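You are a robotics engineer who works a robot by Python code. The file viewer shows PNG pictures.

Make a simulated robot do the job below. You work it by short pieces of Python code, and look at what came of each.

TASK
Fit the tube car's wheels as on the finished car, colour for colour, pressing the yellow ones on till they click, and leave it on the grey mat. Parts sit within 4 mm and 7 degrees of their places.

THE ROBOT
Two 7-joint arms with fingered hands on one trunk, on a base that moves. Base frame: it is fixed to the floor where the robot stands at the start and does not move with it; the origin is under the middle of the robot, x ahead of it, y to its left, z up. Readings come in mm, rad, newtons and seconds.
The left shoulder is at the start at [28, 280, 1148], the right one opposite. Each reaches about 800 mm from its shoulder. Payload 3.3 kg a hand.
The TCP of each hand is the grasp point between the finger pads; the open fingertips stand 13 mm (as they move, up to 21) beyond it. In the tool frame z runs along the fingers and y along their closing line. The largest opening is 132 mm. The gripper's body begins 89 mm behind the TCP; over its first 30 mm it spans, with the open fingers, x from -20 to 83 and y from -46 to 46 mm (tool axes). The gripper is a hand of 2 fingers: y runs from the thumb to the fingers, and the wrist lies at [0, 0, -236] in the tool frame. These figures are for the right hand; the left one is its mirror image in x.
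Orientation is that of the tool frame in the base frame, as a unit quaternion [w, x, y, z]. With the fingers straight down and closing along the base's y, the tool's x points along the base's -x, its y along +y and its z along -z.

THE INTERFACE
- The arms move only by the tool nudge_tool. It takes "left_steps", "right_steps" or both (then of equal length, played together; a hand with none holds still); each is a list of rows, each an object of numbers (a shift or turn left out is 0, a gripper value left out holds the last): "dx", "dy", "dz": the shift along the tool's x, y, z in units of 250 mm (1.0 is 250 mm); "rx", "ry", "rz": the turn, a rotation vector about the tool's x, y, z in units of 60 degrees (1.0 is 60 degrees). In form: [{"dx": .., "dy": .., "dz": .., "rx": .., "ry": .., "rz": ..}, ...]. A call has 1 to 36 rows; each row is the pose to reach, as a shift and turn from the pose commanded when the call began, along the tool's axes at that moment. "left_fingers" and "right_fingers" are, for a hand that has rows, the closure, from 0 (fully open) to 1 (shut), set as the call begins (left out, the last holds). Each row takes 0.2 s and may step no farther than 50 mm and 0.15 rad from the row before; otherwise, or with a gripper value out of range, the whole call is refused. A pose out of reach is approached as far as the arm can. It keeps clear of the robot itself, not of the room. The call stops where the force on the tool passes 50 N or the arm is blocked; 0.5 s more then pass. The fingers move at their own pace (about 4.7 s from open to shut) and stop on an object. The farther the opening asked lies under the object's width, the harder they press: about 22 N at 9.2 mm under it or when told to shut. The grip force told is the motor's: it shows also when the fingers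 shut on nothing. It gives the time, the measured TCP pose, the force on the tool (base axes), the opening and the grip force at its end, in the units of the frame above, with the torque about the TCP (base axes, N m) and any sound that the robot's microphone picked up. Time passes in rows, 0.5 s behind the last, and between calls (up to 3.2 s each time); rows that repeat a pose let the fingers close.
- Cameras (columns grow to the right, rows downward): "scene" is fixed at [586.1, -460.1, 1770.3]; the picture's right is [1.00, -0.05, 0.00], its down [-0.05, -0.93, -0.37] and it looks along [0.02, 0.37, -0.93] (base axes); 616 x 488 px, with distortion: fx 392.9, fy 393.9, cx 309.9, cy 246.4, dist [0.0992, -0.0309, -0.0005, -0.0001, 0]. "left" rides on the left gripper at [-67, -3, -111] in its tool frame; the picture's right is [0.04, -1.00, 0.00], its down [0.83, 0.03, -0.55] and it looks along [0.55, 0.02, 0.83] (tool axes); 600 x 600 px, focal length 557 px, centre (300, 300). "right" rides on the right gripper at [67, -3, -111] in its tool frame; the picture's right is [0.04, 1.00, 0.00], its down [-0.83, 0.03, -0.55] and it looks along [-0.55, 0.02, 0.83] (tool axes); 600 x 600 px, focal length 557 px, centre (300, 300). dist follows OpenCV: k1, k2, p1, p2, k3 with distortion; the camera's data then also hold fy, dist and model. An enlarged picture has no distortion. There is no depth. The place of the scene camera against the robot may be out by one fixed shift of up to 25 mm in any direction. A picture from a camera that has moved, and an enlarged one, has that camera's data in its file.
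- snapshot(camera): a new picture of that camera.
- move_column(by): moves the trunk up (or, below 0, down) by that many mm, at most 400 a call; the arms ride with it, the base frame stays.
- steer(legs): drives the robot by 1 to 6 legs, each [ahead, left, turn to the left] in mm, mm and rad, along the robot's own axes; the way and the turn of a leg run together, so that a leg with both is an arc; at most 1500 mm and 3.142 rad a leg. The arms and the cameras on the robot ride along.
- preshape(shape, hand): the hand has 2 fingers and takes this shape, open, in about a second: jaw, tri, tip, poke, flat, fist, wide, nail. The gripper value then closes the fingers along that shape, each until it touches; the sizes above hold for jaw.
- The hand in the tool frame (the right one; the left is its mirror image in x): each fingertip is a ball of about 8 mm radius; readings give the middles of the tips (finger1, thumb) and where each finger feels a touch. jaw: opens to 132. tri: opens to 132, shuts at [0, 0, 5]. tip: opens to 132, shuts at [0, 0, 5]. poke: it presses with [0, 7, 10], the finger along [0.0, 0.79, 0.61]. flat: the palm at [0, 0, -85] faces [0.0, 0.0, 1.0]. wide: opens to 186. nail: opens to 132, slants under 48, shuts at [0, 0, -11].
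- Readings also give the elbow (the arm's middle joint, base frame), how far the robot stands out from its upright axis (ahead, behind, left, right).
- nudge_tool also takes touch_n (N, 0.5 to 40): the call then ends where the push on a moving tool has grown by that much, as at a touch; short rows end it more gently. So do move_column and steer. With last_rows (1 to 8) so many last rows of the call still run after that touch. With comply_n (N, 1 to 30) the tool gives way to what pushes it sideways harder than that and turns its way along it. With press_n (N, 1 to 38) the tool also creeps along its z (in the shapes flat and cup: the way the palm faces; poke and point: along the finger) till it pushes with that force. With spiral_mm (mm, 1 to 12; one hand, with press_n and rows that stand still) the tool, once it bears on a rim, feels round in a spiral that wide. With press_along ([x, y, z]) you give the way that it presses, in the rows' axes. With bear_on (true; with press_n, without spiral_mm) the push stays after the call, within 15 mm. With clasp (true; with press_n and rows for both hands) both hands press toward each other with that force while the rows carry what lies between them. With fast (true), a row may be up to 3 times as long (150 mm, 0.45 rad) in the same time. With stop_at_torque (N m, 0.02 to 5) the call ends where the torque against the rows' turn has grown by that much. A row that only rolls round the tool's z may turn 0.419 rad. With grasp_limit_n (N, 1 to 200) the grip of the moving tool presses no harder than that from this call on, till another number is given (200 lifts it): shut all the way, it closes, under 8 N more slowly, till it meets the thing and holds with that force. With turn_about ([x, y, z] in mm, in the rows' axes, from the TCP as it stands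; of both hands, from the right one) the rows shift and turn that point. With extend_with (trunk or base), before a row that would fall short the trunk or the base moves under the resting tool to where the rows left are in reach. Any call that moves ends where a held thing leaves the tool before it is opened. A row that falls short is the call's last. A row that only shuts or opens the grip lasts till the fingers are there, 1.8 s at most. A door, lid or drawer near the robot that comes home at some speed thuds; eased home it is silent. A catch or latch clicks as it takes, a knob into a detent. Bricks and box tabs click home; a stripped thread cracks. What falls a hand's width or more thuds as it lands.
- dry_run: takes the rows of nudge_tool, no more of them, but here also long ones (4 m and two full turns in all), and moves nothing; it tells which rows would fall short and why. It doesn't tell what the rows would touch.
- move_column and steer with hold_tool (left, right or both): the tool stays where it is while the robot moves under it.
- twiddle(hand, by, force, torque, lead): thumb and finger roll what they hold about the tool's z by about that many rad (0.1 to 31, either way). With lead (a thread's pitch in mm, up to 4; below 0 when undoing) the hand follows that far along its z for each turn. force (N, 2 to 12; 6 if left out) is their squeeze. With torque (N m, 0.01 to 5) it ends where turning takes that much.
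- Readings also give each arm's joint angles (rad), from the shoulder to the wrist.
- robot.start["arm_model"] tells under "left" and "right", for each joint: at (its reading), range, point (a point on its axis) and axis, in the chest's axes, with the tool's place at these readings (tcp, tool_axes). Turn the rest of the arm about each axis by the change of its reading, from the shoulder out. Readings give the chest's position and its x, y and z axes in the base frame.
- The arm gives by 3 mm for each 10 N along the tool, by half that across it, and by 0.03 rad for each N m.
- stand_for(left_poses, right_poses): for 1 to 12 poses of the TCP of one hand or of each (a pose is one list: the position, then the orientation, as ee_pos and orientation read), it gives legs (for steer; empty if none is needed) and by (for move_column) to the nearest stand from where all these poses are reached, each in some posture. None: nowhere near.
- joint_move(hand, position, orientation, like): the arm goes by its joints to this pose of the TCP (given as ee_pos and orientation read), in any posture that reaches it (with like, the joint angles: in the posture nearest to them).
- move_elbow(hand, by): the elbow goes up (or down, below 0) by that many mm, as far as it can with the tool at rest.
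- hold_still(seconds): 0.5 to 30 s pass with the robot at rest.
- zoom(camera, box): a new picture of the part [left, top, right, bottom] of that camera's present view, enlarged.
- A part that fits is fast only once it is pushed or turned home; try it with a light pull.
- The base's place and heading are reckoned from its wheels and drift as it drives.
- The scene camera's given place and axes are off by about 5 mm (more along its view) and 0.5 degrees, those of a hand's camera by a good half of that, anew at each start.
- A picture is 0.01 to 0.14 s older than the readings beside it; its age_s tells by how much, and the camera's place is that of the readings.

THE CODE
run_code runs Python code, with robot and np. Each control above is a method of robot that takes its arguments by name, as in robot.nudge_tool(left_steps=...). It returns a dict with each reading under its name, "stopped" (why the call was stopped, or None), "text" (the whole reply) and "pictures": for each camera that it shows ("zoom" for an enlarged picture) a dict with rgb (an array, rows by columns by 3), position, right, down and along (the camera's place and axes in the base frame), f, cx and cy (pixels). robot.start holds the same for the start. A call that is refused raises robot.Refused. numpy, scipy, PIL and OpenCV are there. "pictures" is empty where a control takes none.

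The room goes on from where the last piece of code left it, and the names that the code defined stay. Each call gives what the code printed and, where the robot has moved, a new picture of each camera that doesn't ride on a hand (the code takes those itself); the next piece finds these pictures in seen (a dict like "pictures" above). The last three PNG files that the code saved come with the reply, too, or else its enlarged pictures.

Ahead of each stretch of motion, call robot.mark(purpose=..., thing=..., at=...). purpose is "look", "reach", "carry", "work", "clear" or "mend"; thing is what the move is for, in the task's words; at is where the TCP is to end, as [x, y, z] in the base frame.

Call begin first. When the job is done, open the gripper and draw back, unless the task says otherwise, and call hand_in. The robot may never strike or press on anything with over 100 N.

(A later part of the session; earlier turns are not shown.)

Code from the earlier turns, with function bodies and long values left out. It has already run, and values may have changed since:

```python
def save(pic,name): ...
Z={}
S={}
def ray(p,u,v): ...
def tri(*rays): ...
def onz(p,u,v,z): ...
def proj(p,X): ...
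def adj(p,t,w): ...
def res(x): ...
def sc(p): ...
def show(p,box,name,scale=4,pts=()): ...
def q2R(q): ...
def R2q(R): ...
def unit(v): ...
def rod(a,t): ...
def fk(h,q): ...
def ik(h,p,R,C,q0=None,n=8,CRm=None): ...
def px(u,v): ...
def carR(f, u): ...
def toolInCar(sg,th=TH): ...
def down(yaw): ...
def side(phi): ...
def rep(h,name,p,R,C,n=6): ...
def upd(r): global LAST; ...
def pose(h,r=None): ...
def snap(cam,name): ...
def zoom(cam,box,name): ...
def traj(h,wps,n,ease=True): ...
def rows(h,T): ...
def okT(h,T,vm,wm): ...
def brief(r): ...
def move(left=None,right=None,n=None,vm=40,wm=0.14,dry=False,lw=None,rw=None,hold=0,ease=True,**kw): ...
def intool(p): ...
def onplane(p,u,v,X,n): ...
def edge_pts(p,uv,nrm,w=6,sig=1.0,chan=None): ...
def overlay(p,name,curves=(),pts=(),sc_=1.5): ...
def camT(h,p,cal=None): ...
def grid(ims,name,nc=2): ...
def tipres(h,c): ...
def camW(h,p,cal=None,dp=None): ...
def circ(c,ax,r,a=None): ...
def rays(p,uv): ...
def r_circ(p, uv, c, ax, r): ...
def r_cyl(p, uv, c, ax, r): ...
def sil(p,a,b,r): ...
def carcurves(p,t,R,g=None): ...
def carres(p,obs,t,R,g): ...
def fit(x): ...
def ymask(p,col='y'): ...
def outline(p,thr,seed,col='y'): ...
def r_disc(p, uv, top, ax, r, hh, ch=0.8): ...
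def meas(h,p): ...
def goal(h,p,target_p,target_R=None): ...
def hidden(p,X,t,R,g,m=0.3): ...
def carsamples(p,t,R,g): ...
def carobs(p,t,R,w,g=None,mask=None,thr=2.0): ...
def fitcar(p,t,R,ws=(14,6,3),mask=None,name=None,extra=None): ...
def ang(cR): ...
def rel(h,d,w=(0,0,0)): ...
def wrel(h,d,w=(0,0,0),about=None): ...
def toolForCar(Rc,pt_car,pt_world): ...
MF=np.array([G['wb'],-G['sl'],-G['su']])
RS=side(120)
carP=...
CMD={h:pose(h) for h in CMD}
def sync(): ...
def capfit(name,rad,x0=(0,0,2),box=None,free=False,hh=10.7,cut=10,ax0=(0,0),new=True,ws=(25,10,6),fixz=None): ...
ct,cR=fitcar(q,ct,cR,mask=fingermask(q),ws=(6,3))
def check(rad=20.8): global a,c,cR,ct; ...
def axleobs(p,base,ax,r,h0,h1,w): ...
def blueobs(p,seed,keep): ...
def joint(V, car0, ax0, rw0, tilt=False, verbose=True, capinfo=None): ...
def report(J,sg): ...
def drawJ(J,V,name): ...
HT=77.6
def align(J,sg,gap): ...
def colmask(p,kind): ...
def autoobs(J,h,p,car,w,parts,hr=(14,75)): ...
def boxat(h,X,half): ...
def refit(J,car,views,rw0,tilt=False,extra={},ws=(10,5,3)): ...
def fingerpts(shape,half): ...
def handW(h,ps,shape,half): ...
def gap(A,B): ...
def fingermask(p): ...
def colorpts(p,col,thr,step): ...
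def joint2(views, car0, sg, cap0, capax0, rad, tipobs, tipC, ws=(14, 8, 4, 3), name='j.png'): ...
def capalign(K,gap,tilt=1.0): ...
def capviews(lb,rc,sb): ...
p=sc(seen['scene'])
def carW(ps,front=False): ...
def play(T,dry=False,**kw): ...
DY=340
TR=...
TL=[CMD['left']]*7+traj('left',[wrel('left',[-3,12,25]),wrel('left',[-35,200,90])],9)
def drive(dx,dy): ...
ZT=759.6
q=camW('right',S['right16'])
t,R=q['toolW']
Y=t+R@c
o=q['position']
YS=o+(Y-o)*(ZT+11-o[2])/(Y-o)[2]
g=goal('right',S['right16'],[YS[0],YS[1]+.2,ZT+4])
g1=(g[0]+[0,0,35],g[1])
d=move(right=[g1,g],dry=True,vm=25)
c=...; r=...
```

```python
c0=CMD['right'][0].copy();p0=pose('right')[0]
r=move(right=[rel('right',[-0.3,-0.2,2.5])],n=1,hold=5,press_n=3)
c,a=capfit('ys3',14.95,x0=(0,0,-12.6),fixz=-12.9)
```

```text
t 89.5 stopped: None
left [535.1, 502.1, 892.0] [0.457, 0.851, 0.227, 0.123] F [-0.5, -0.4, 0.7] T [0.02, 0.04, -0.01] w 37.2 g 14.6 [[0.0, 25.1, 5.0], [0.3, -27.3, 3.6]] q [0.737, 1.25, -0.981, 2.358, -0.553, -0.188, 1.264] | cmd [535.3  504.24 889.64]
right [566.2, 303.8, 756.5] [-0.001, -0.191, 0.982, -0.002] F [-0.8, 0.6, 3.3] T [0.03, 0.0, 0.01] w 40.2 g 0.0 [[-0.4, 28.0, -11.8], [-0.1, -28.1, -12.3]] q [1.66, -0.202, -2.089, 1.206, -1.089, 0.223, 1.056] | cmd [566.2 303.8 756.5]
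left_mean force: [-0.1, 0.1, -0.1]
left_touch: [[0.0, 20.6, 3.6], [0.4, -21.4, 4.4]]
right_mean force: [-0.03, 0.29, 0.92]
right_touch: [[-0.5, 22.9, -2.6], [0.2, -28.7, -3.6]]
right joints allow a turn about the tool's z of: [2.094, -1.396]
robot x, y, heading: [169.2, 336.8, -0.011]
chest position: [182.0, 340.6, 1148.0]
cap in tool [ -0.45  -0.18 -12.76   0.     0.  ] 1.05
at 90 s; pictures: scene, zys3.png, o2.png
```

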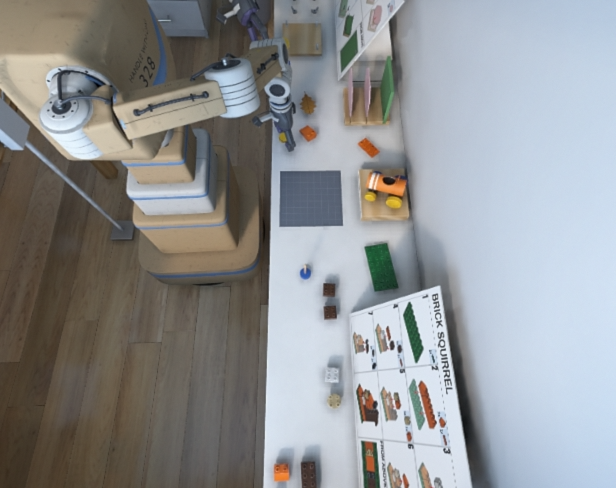

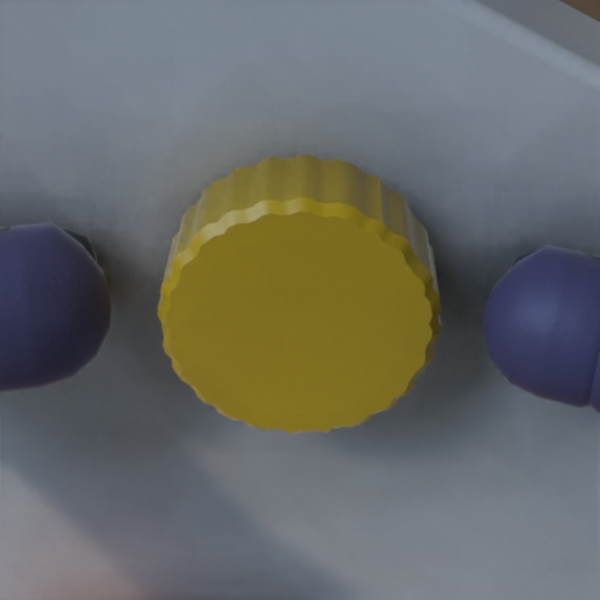

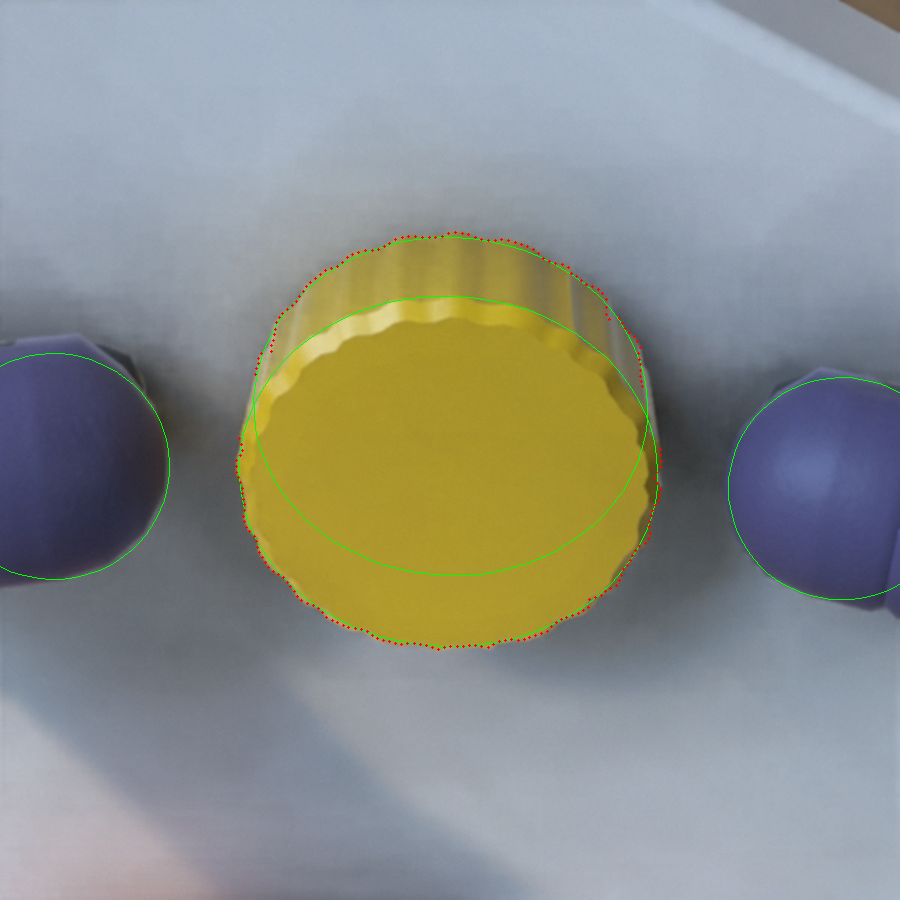

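```python
r=move(right=[rel('right',[0,0,0])],n=1,hold=5,press_n=3,rw=0,grasp_limit_n=5)
c,a=capfit('ys4',14.92,x0=(0,0,-14),free=True,hh=10.9)
if abs(c[0])<1.2 and r['right_grip_force']>3:
    robot.mark(purpose='carry',thing='small yellow wheel',at=[607,-129,826])
    r=move(right=[rel('right',[0,0,-16])],n=2,ease=False)
    c,a=capfit('ys5',14.92,x0=c,free=True,hh=10.9)
```

```text
t 91.7 stopped: None
left [535.1, 502.1, 891.9] [0.457, 0.851, 0.227, 0.123] F [0.0, -0.4, -0.5] T [0.0, -0.03, 0.0] w 37.2 g 15.0 [[0.0, 25.1, 5.0], [0.3, -27.3, 3.6]] q [0.738, 1.25, -0.981, 2.358, -0.553, -0.188, 1.264] | cmd [535.3  504.24 889.64]
right [565.9, 303.8, 756.1] [-0.001, -0.191, 0.982, -0.003] F [-0.3, -0.5, 4.3] T [0.0, -0.01, 0.0] w 26.2 g 5.0 [[0.5, 20.4, -11.8], [-0.1, -22.6, -11.8]] q [1.658, -0.202, -2.089, 1.206, -1.089, 0.223, 1.058] | cmd [565.9 303.8 756.1]
left_mean force: [-0.18, -0.09, -0.27]
left_touch: [[-0.1, 22.0, 3.9], [-0.4, -21.6, 4.1]]
right_mean force: [0.15, 0.0, 2.38]
right_touch: [[0.1, 14.4, -8.9], [-0.8, -18.3, -10.5]]
right joints allow a turn about the tool's z of: [2.094, -1.396]
robot x, y, heading: [169.2, 336.8, -0.011]
chest position: [182.0, 340.5, 1147.9]
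cap in tool [  0.75  -1.27 -14.08  -0.64  -1.05] 1.13
t 92.5 stopped: None
left [535.2, 502.1, 892.0] [0.457, 0.851, 0.227, 0.123] F [0.7, 0.0, -0.1] T [-0.01, 0.02, 0.02] w 37.2 g 14.4 [[0.0, 25.1, 5.0], [0.3, -27.3, 3.6]] q [0.737, 1.25, -0.979, 2.358, -0.553, -0.188, 1.264] | cmd [535.3  504.24 889.64]
right [565.5, 302.7, 772.6] [-0.001, -0.19, 0.982, -0.003] F [-0.3, 0.5, 0.0] T [0.01, -0.02, -0.02] w 26.2 g 4.8 [[0.6, 20.7, -11.2], [-0.1, -22.6, -11.8]] q [1.693, -0.188, -2.059, 1.244, -1.115, 0.23, 1.073] | cmd [565.9 303.8 772.1]
left_touch: [[0.2, 20.8, 3.5], [0.0, -22.1, 4.4]]
right_touch: [[1.3, 13.8, -11.3], [0.4, -16.8, -11.4]]
right joints allow a turn about the tool's z of: [2.094, -1.571]
robot x, y, heading: [169.2, 336.8, -0.011]
chest position: [182.3, 340.6, 1147.9]
cap in tool [  0.75  -1.37 -13.4   -2.14  -0.13] 1.07
at 93 s; pictures: scene, zys4.png, zys5.png, o2.png
```

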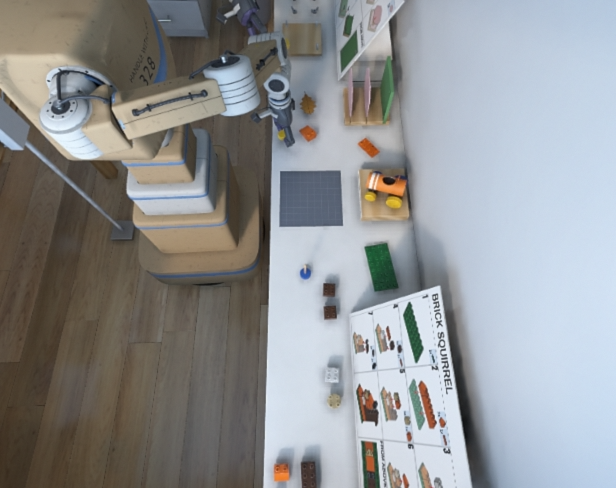

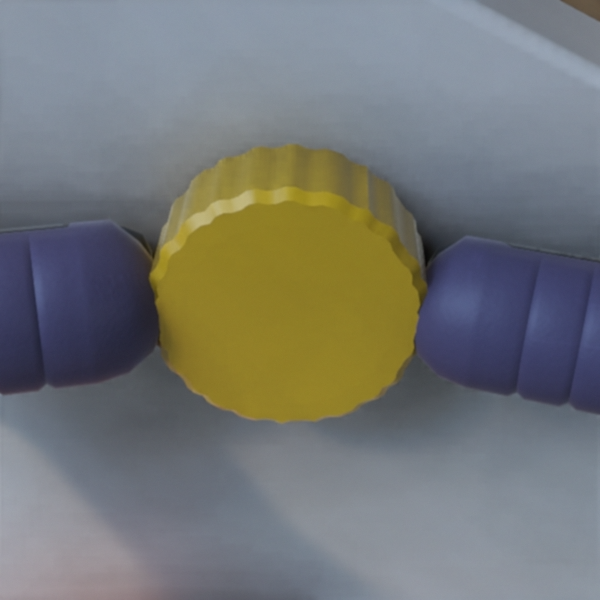

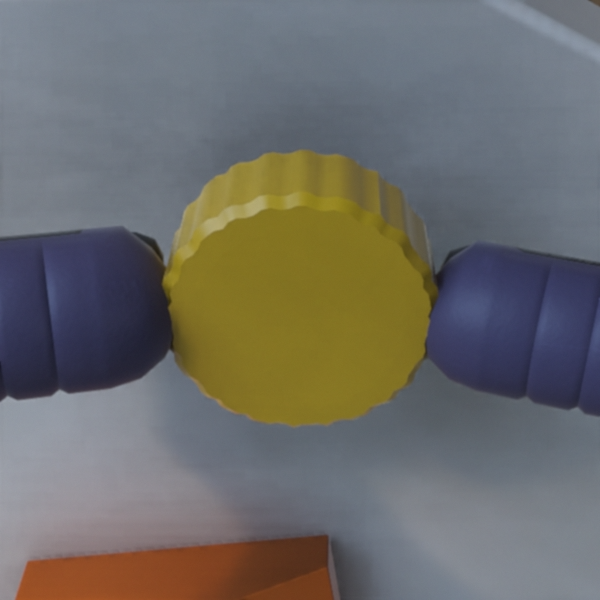

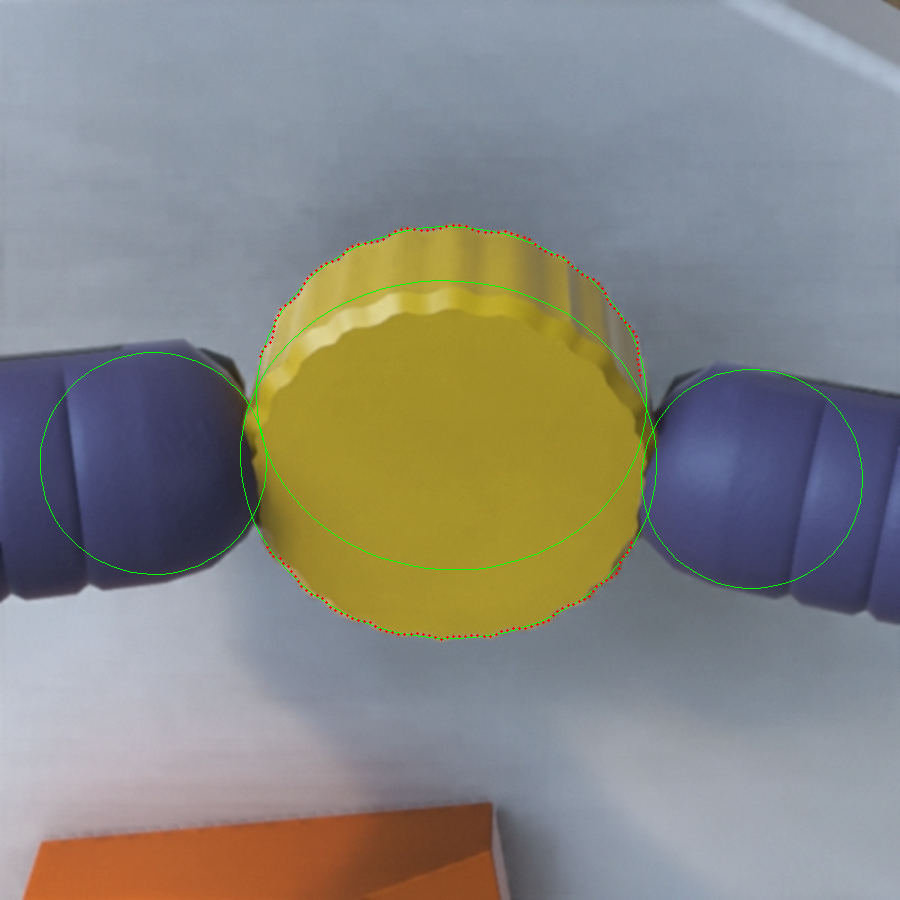

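```python
AXS=np.array([607.5,-128.5,ZT]);OFF=np.array([0,420.,0])
Lab=toolForCar(RS,MF,AXS+[1.5,2,HT+18])
TRall=traj('right',[wrel('right',[0,-8,35]),(np.array([578,-238,880.])+OFF,down(75))],14)
TLall=[CMD['left']]*4+traj('left',[(Lab[0]+OFF,Lab[1])],10)
print([round(gap(np.r_[handW('left',l,'jaw',26.5),carW(l)],handW('right',r_,'nail',22))) for l,r_ in zip(TLall,TRall)],Lab[0])
d=play(dict(left=TLall,right=TRall),dry=True)
def check(rad=14.92):
    global c,a,ct,cR
    snap('left','left7');q=camT('left',S['left7'])
    ct,cR=fitcar(q,ct,cR,mask=fingermask(q),ws=(8,3));print('car in tool',ct,ang(cR))
    if rad: c,a=capfit('yf6',rad,x0=c,free=True,ws=(20,10,6),hh=10.9)
if 'every row' in d['text']:
    r=play(dict(right=TRall[:4]));check()
```

```text
[107, 109, 115, 124, 125, 122, 118, 114, 110, 107, 103, 101, 98, 97] [621.46 -87.66 885.35]
every row is in reach
left fingertips at the last pose, as now bent (base frame): [[629.0, 312.0, 906.0], [614.0, 338.0, 862.0]]
right fingertips at the last pose, as now bent (base frame): [[559.0, 187.0, 891.0], [601.0, 176.0, 892.0]]
t 93.7 stopped: None
left [535.2, 501.9, 892.0] [0.457, 0.851, 0.227, 0.123] F [0.2, -0.5, -0.4] T [-0.04, -0.01, 0.01] w 37.2 g 14.7 [[0.0, 25.1, 5.0], [0.3, -27.3, 3.6]] q [0.737, 1.25, -0.979, 2.358, -0.552, -0.187, 1.264] | cmd [535.3  504.24 889.64]
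right [566.1, 283.0, 824.7] [-0.001, -0.253, 0.968, -0.001] F [-0.2, -0.1, -0.1] T [0.0, 0.0, 0.01] w 26.2 g 4.6 [[0.6, 20.7, -11.2], [-0.1, -22.6, -11.8]] q [1.827, -0.091, -1.993, 1.396, -1.169, 0.284, 0.979] | cmd [566.16 284.08 825.35]
left_touch: [[-0.4, 21.0, 4.6], [-0.1, -21.5, 3.3]]
right_touch: [[1.1, 13.9, -11.3], [0.3, -15.3, -12.1]]
right joints allow a turn about the tool's z of: [2.094, -2.618]
robot x, y, heading: [169.2, 336.8, -0.011]
chest position: [182.2, 340.2, 1147.9]
fit: n 214 median res 0.18
car in tool [ 2.72 -0.57  2.95] [ 0.36 -0.76 -0.01]
cap in tool [  0.56  -1.62 -12.9   -3.76   1.82] 1.23
at 94 s; pictures: scene, left7.png, zyf6.png, o2.png
```

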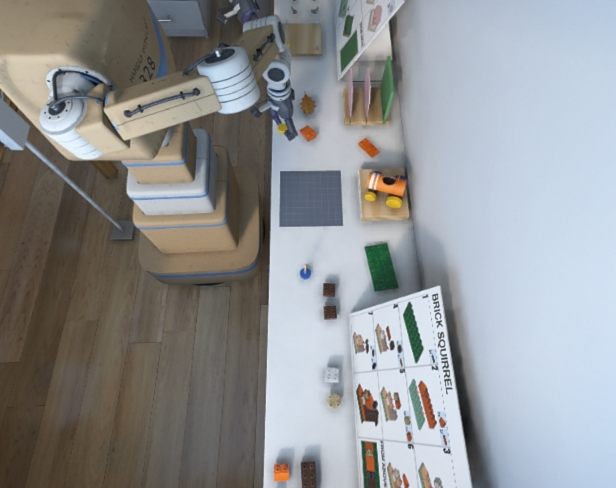

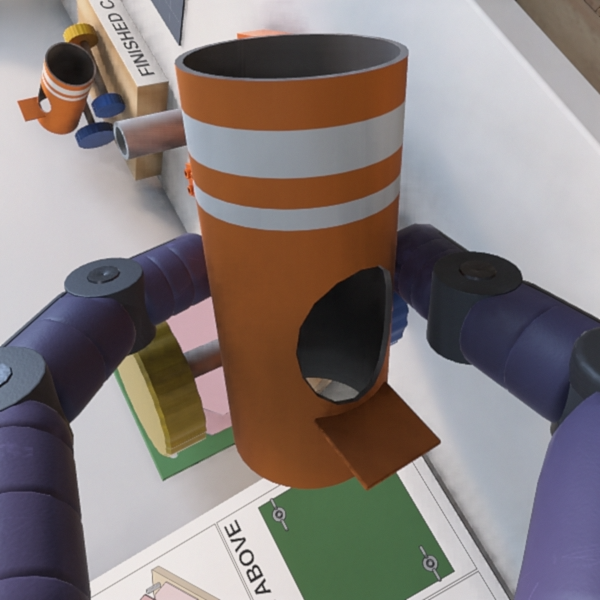

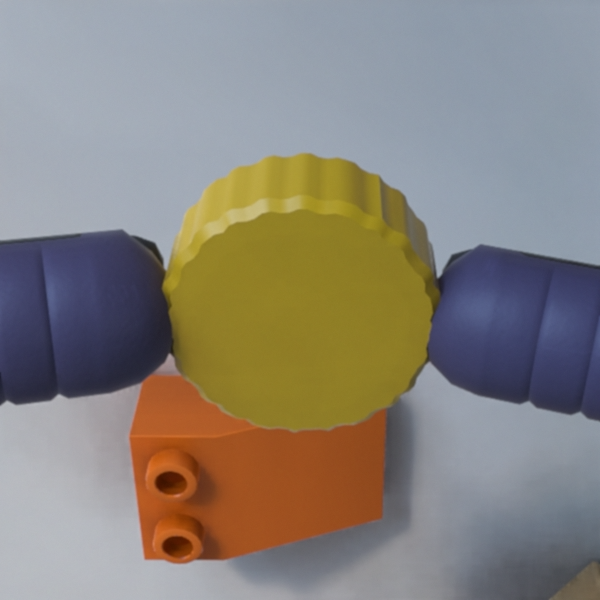

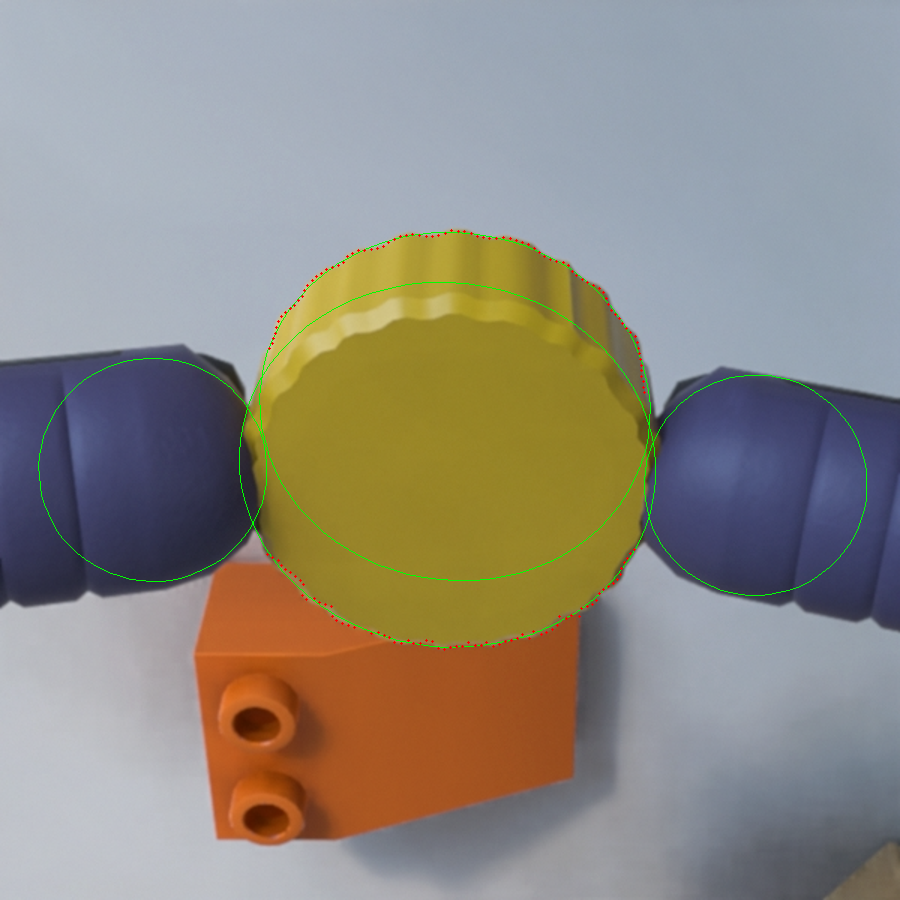

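```python
robot.mark(purpose='carry',thing="tube car onto the small blue wheel's axle, small yellow wheel alongside",at=[float(v) for v in Lab[0]-[0,0,84]])
r=play(dict(left=TLall[4:],right=TRall[4:]));check()
if not r['stopped'] and abs(c[0])<1.6:
    r=drive(0,-418);check();snap('left','left8');snap('right','right13')
```

```text
t 96.2 stopped: None
left [620.0, 328.1, 887.7] [0.457, 0.85, 0.231, 0.123] F [-0.1, -0.5, -0.6] T [0.01, 0.01, 0.03] w 37.2 g 14.4 [[0.0, 25.1, 5.0], [0.3, -27.3, 3.6]] q [0.988, 0.511, -1.089, 1.927, -0.778, -0.503, 1.335] | cmd [621.46 332.34 885.35]
right [578.4, 180.4, 879.7] [-0.003, -0.607, 0.795, 0.0] F [0.1, 0.2, -0.6] T [0.0, -0.01, 0.02] w 26.2 g 4.9 [[0.6, 20.7, -11.2], [-0.1, -22.6, -11.8]] q [2.066, 0.197, -2.129, 1.677, -1.07, 0.396, 0.136] | cmd [578. 182. 880.]
left_touch: [[-0.4, 21.6, 4.1], [0.0, -22.6, 4.4]]
right_touch: [[1.0, 13.7, -11.1], [-0.2, -15.6, -11.5]]
left joints allow a turn about the tool's z of: [4.887, -1.92]
right joints allow a turn about the tool's z of: [2.967, -3.316]
robot x, y, heading: [169.2, 336.8, -0.011]
chest position: [184.1, 339.2, 1147.7]
fit: n 213 median res 0.24
car in tool [ 2.74 -0.58  2.97] [ 0.22 -0.75 -0.  ]
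cap in tool [  0.53  -1.53 -13.07  -2.02   1.38] 1.05
t 98.8 stopped: None
left [616.9, -88.8, 887.6] [0.458, 0.85, 0.229, 0.122] F [-0.2, 0.2, -0.6] T [0.0, -0.01, 0.01] w 37.2 g 14.9 [[0.0, 25.1, 5.0], [0.3, -27.3, 3.6]] q [0.986, 0.513, -1.087, 1.927, -0.775, -0.503, 1.333] | cmd [617.26 -84.11 885.35]
right [573.1, -235.6, 879.7] [-0.003, -0.606, 0.795, -0.001] F [0.2, -0.4, 0.0] T [0.01, -0.01, -0.01] w 26.2 g 4.9 [[0.6, 20.7, -11.2], [-0.1, -22.6, -11.8]] q [2.065, 0.195, -2.129, 1.672, -1.07, 0.398, 0.136] | cmd [ 573.8  -234.45  880.  ]
left_touch: [[0.3, 21.1, 4.8], [0.1, -23.1, 3.7]]
right_touch: [[0.7, 14.3, -11.5], [0.2, -15.5, -11.5]]
robot x, y, heading: [167.9, -80.1, -0.013]
chest position: [180.0, -77.3, 1147.2]
fit: n 214 median res 0.21
car in tool [ 2.61 -0.59  2.82] [ 0.54 -0.83  0.06]
cap in tool [  0.69  -1.63 -13.11  -3.26   2.17] 0.99
at 99 s; pictures: scene, o2.png, left8.png, right13.png
```

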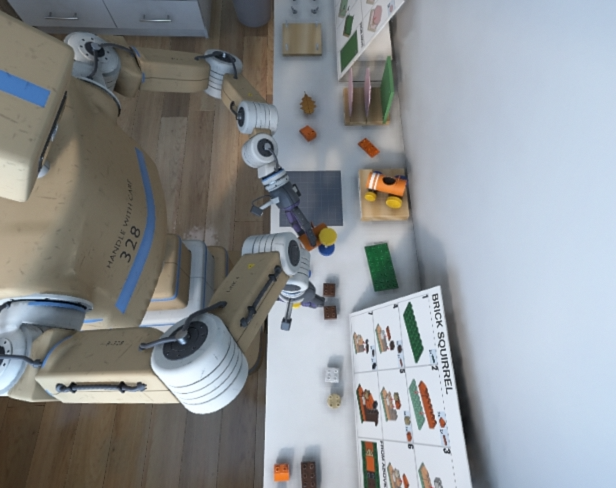

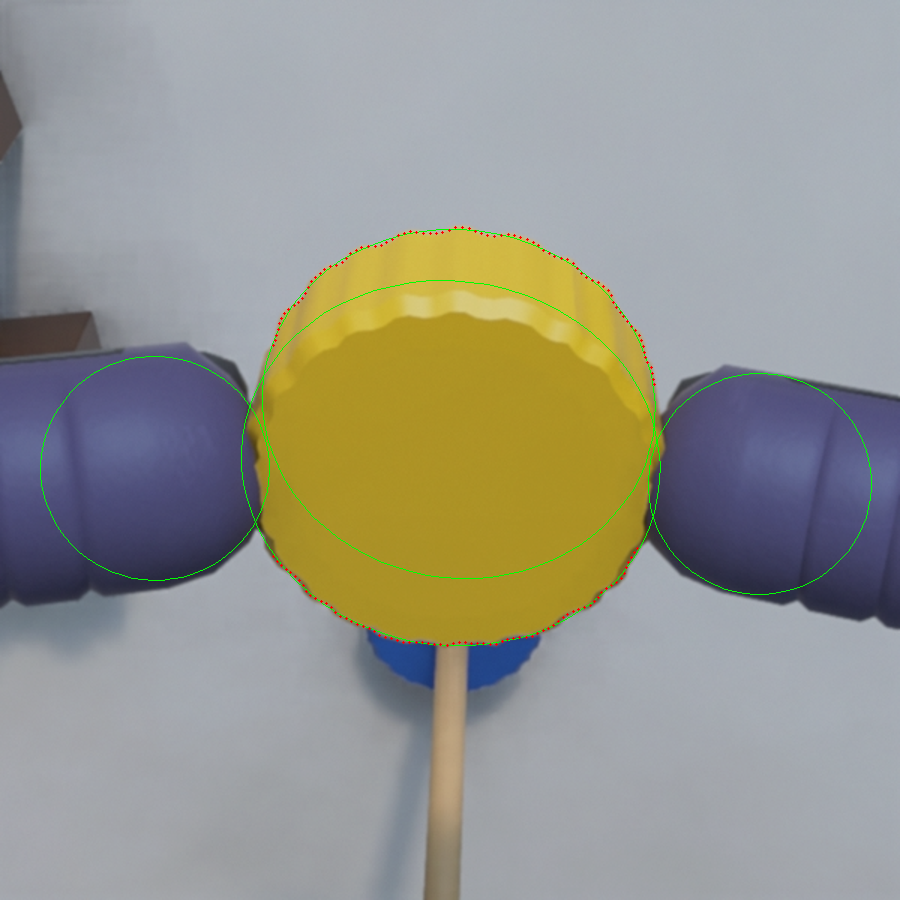

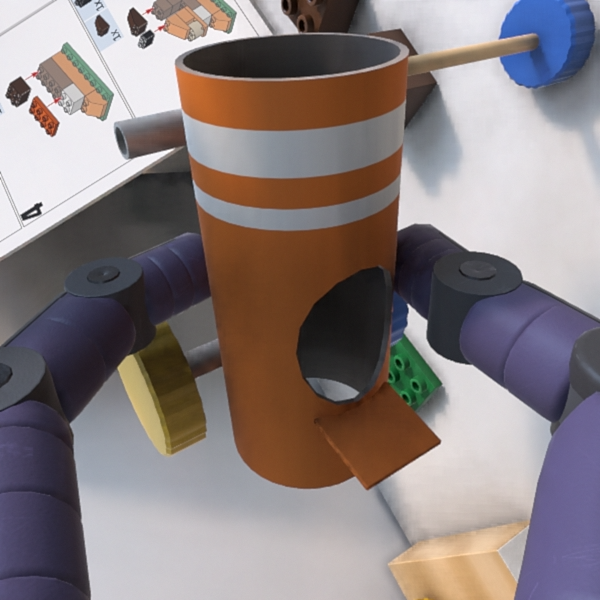

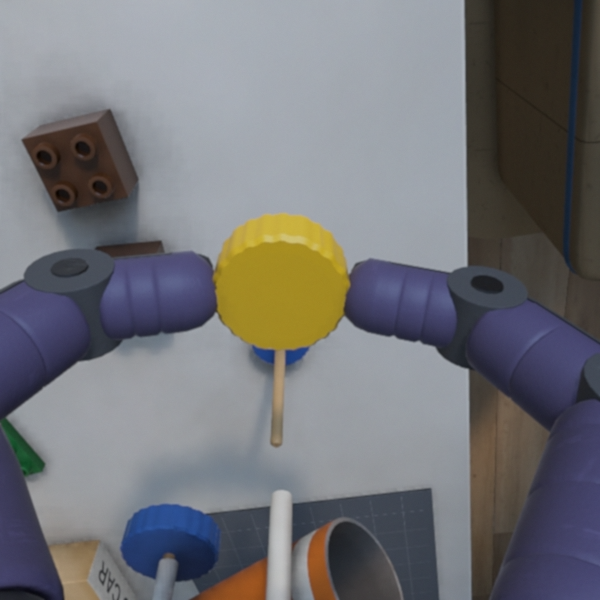

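```python
zoom('right',[150,340,410,600],'ra');zoom('left',[400,0,600,200],'la')
tl,Rl=meas('left',S['left8']);car0=(tl+Rl@ct,Rl@cR)
V=[('left',S['left8'],dict(car=carobs(camW('left',S['left8']),*car0,3,mask=fingermask(S['left8'])),axle=[(420,54),(420,72),(520,35),(520,51)],wheel=[(499,45),(510,74),(540,88),(580,68),(593,30),(508,12)])),
   ('right',S['right13'],dict(tip=(276,443),axle=[(274,375),(285,375),(270,435),(282,435)],car=dict(Fs=[(270,510),(292,510),(267,590),(291,590)],Frc=[(281,490)],nose=[(345,518),(385,553),(402,592),(327,560)],tube=[(235,575)])))]
b0=tri(ray(camW('left',S['left8']),533,41),ray(camW('right',S['right13']),280,343))[0];print(b0)
joint.x=None;J=joint(V,car0,np.r_[b0[:2],ZT],14.9);report(J,1)
J=refit(J,(J['t'],J['R']),[('left',S['left8'],'c',None),('left',Z['la'],'aw',(15,68)),('right',S['right13'],'c',None),('right',Z['ra'],'caw',(25,74))],14.9,extra={2:dict(tip=(276,443))},ws=(6,4,3))
m,tip=report(J,1)
```

```text
[ 604.93 -133.02  770.04]
cost 14.2 276 dpL [-0.11 -0.03  0.43 -0.02  0.08 -0.01] dpR [ 0.17  0.05 -0.68 -0.09 -0.05 -0.01] axle [ 604.83 -133.39  758.75] [14.9   2.45 76.98 10.7 ] tilt [-0. -0.] dG [-0.02 -0.02  0.03  0.04  0.02 -0.03 -0.   -0.02  0.02 -0.01] scene [ 0. -0. -0.]
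mouth [ 603.28 -127.44  857.59] tip [ 604.83 -133.39  835.74] tip-mouth [  1.56  -5.95 -21.85] sleeve dir (deg) [0.19 0.17]
cost 59.3 760 dpL [-0.02 -0.13  0.55 -0.01  0.26  0.15] dpR [ 0.04  0.2  -0.85  0.07 -0.14 -0.14] axle [ 604.97 -133.23  759.25] [14.71  2.5  76.69 10.77] tilt [-0.  0.] dG [ 0.01 -0.01  0.01  0.09 -0.02 -0.03  0.01 -0.01  0.03 -0.01] scene [ 0. -0. -0.]
mouth [ 603.53 -127.74  857.82] tip [ 604.97 -133.23  835.94] tip-mouth [  1.43  -5.49 -21.88] sleeve dir (deg) [0.26 0.34]
at 99 s; pictures: zra.png, zla.png, j.png
```

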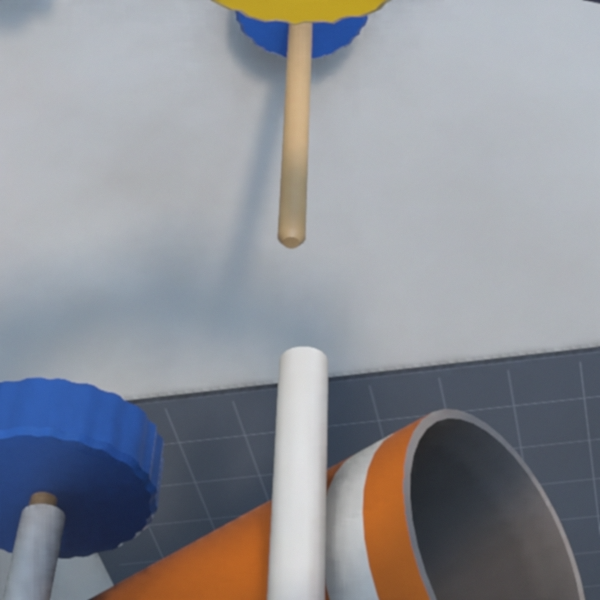

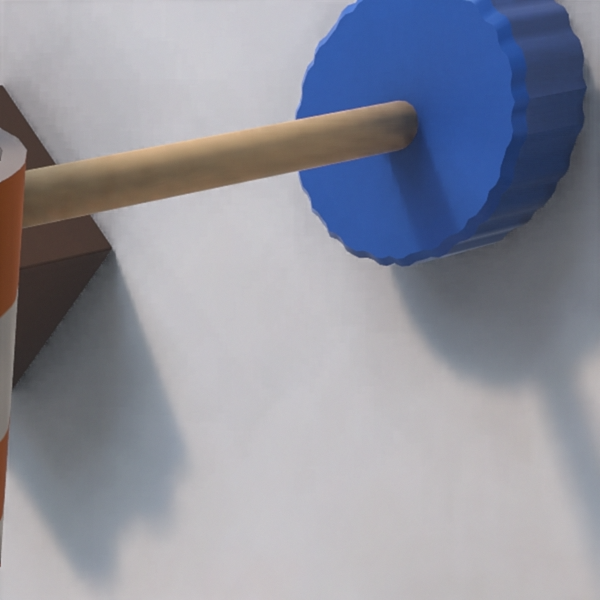

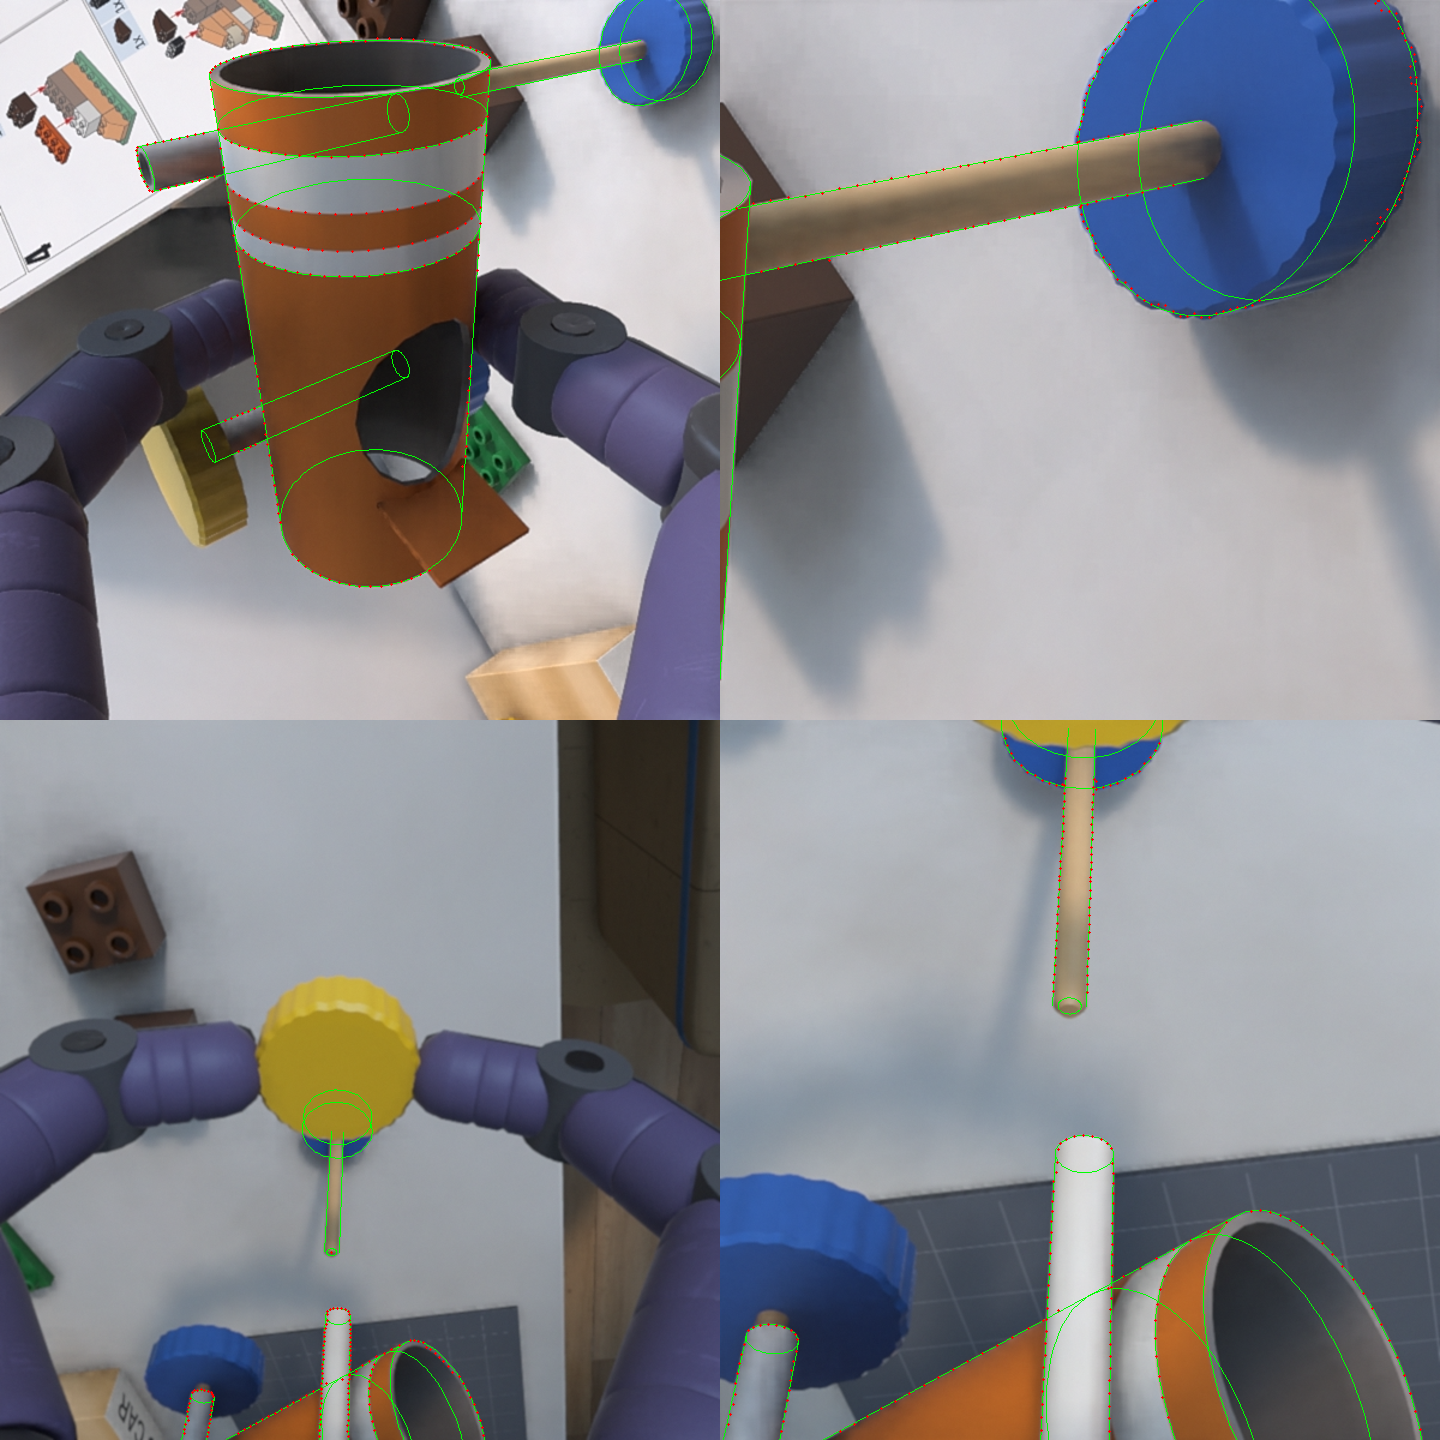

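```python
g,car=align(J,1,3.2)
r=move(left=[g],vm=6)
def sleeveviews(hl,hr):
    snap('left','left9');snap('right','right14');zoom('left',[390,0,590,200],'la');zoom('right',[190,340,370,520],'ra')
    return [('left',S['left9'],'c',None),('left',Z['la'],'aw',hl),('right',S['right14'],'c',None),('right',Z['ra'],'caw',hr)]
J=refit(J,car,sleeveviews((15,52),(25,73)),14.8)
m,tip=report(J,1)
```

```text
mouth [ 603.53 -127.74  857.82] tip [ 604.97 -133.23  835.94] tip-mouth [  1.43  -5.49 -21.88] sleeve dir (deg) [0.26 0.34]
t 100.8 stopped: None
left [618.3, -95.1, 870.1] [0.455, 0.852, 0.226, 0.127] F [-0.1, 0.0, -0.4] T [0.02, 0.04, 0.03] w 37.2 g 14.6 [[0.0, 25.1, 5.0], [0.3, -27.3, 3.6]] q [0.948, 0.49, -1.11, 1.885, -0.716, -0.517, 1.251] | cmd [618.57 -89.76 866.99]
right [573.3, -236.0, 879.6] [-0.003, -0.606, 0.796, 0.0] F [0.5, 0.1, 0.6] T [-0.01, -0.02, 0.01] w 26.2 g 5.0 [[0.6, 20.7, -11.2], [-0.1, -22.6, -11.8]] q [2.065, 0.195, -2.129, 1.672, -1.07, 0.398, 0.134] | cmd [ 573.8  -234.45  880.  ]
left_touch: [[-0.5, 19.4, 4.1], [0.3, -22.0, 3.6]]
right_touch: [[0.9, 13.9, -10.9], [-0.2, -15.6, -12.0]]
left joints allow a turn about the tool's z of: [4.887, -2.094]
robot x, y, heading: [168.0, -79.6, -0.013]
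chest position: [180.0, -77.8, 1147.2]
cost 91.9 829 dpL [ 0.04 -0.15  0.24 -0.12  0.19  0.04] dpR [-0.06  0.24 -0.37  0.08 -0.15 -0.03] axle [ 604.66 -133.04  759.94] [14.65  2.5  77.6  11.01] tilt [-0. -0.] dG [-0.03 -0.04 -0.06  0.03  0.13 -0.24  0.02  0.    0.04  0.  ] scene [-0. -0. -0.]
mouth [ 604.6  -134.11  839.22] tip [ 604.66 -133.04  837.54] tip-mouth [ 0.07  1.07 -1.68] sleeve dir (deg) [-0.17 -0.29]
at 101 s; pictures: scene, zla.png, zra.png, j.png
```

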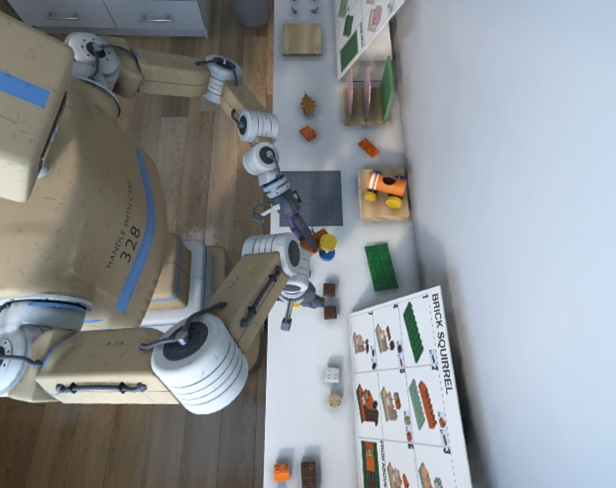

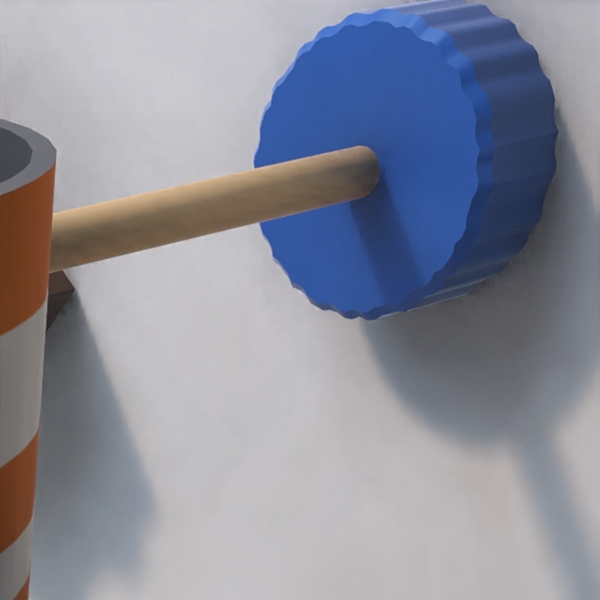

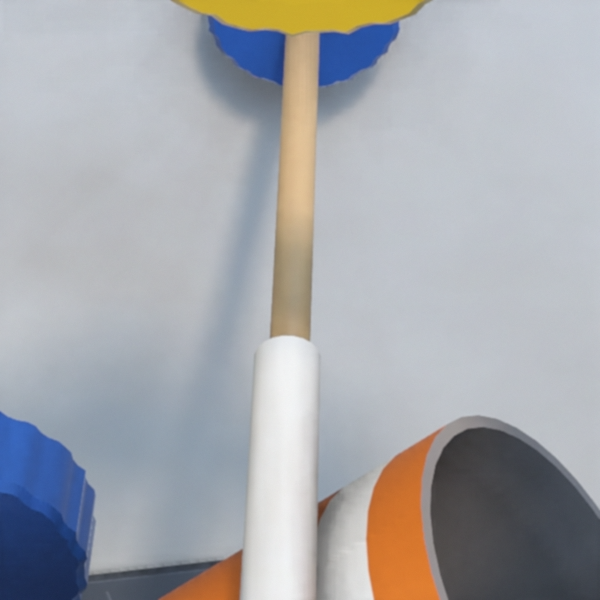

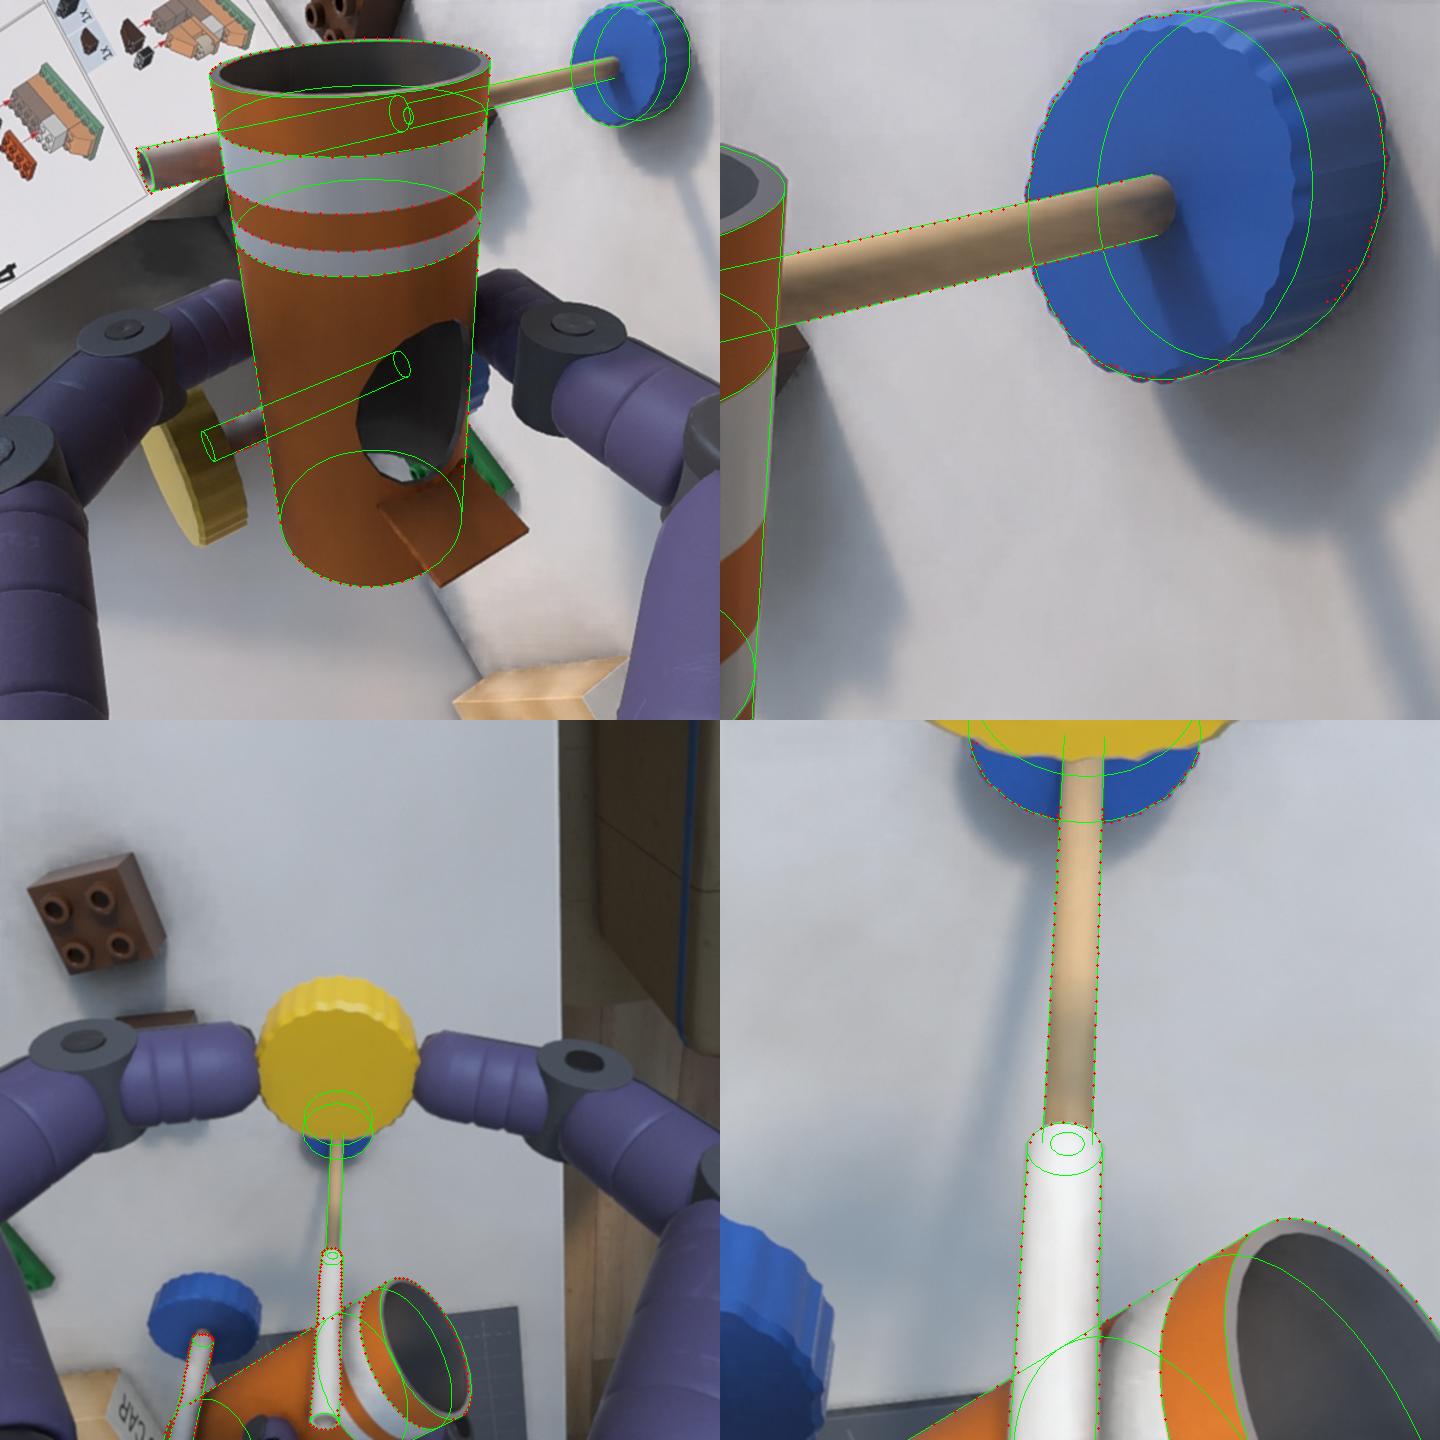

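```python
g1,_=align(J,1,1.3);g2,_=align(J,1,0.5);g3,_=align(J,1,-1.5);g,car=align(J,1,-12)
T=[g1,g2,g3]+[(g3[0]+(g[0]-g3[0])*k,g[1]) for k in(.3,.65,1)]
r=play(dict(left=T),touch_n=2.0)
J=refit(J,car,sleeveviews((15,40),(25,58)),14.75)
m,tip=report(J,1)
```

```text
mouth [ 604.6  -134.11  839.22] tip [ 604.66 -133.04  837.54] tip-mouth [ 0.07  1.07 -1.68] sleeve dir (deg) [-0.17 -0.29]
mouth [ 604.6  -134.11  839.22] tip [ 604.66 -133.04  837.54] tip-mouth [ 0.07  1.07 -1.68] sleeve dir (deg) [-0.17 -0.29]
mouth [ 604.6  -134.11  839.22] tip [ 604.66 -133.04  837.54] tip-mouth [ 0.07  1.07 -1.68] sleeve dir (deg) [-0.17 -0.29]
mouth [ 604.6  -134.11  839.22] tip [ 604.66 -133.04  837.54] tip-mouth [ 0.07  1.07 -1.68] sleeve dir (deg) [-0.17 -0.29]
t 102.5 stopped: None
left [616.7, -95.7, 856.5] [0.459, 0.85, 0.227, 0.124] F [-0.4, 0.0, -0.3] T [-0.01, -0.01, 0.0] w 37.1 g 15.1 [[0.8, 25.7, 4.3], [0.0, -27.0, 3.6]] q [0.908, 0.494, -1.119, 1.861, -0.661, -0.501, 1.189] | cmd [618.71 -88.55 853.05]
right [573.3, -236.0, 879.6] [-0.003, -0.606, 0.796, 0.0] F [-0.3, -1.2, 0.6] T [-0.01, -0.02, 0.01] w 26.2 g 4.7 [[0.6, 20.7, -11.2], [-0.1, -22.6, -11.8]] q [2.065, 0.195, -2.129, 1.672, -1.07, 0.398, 0.134] | cmd [ 573.8  -234.45  880.  ]
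left_touch: [[0.5, 21.1, 4.1], [-0.3, -22.6, 3.1]]
right_touch: [[1.7, 13.8, -10.9], [-0.1, -15.6, -11.8]]
left joints allow a turn about the tool's z of: [4.712, -2.269]
robot x, y, heading: [168.0, -79.6, -0.013]
chest position: [180.0, -77.8, 1147.2]
cost 90.5 881 dpL [0.23 0.29 0.33 0.06 0.17 0.05] dpR [-0.35 -0.46 -0.51  0.18 -0.17 -0.03] axle [ 604.31 -133.59  759.7 ] [14.66  2.5  77.6  11.18] tilt [0. 0.] dG [-0.03 -0.03 -0.    0.02  0.06 -0.05  0.01 -0.01  0.02 -0.01] scene [ 0. -0.  0.]
mouth [ 604.05 -133.46  825.86] tip [ 604.31 -133.59  837.3 ] tip-mouth [ 0.26 -0.13 11.45] sleeve dir (deg) [ 0.05 -0.14]
at 103 s; pictures: scene, zla.png, zra.png, j.png
```

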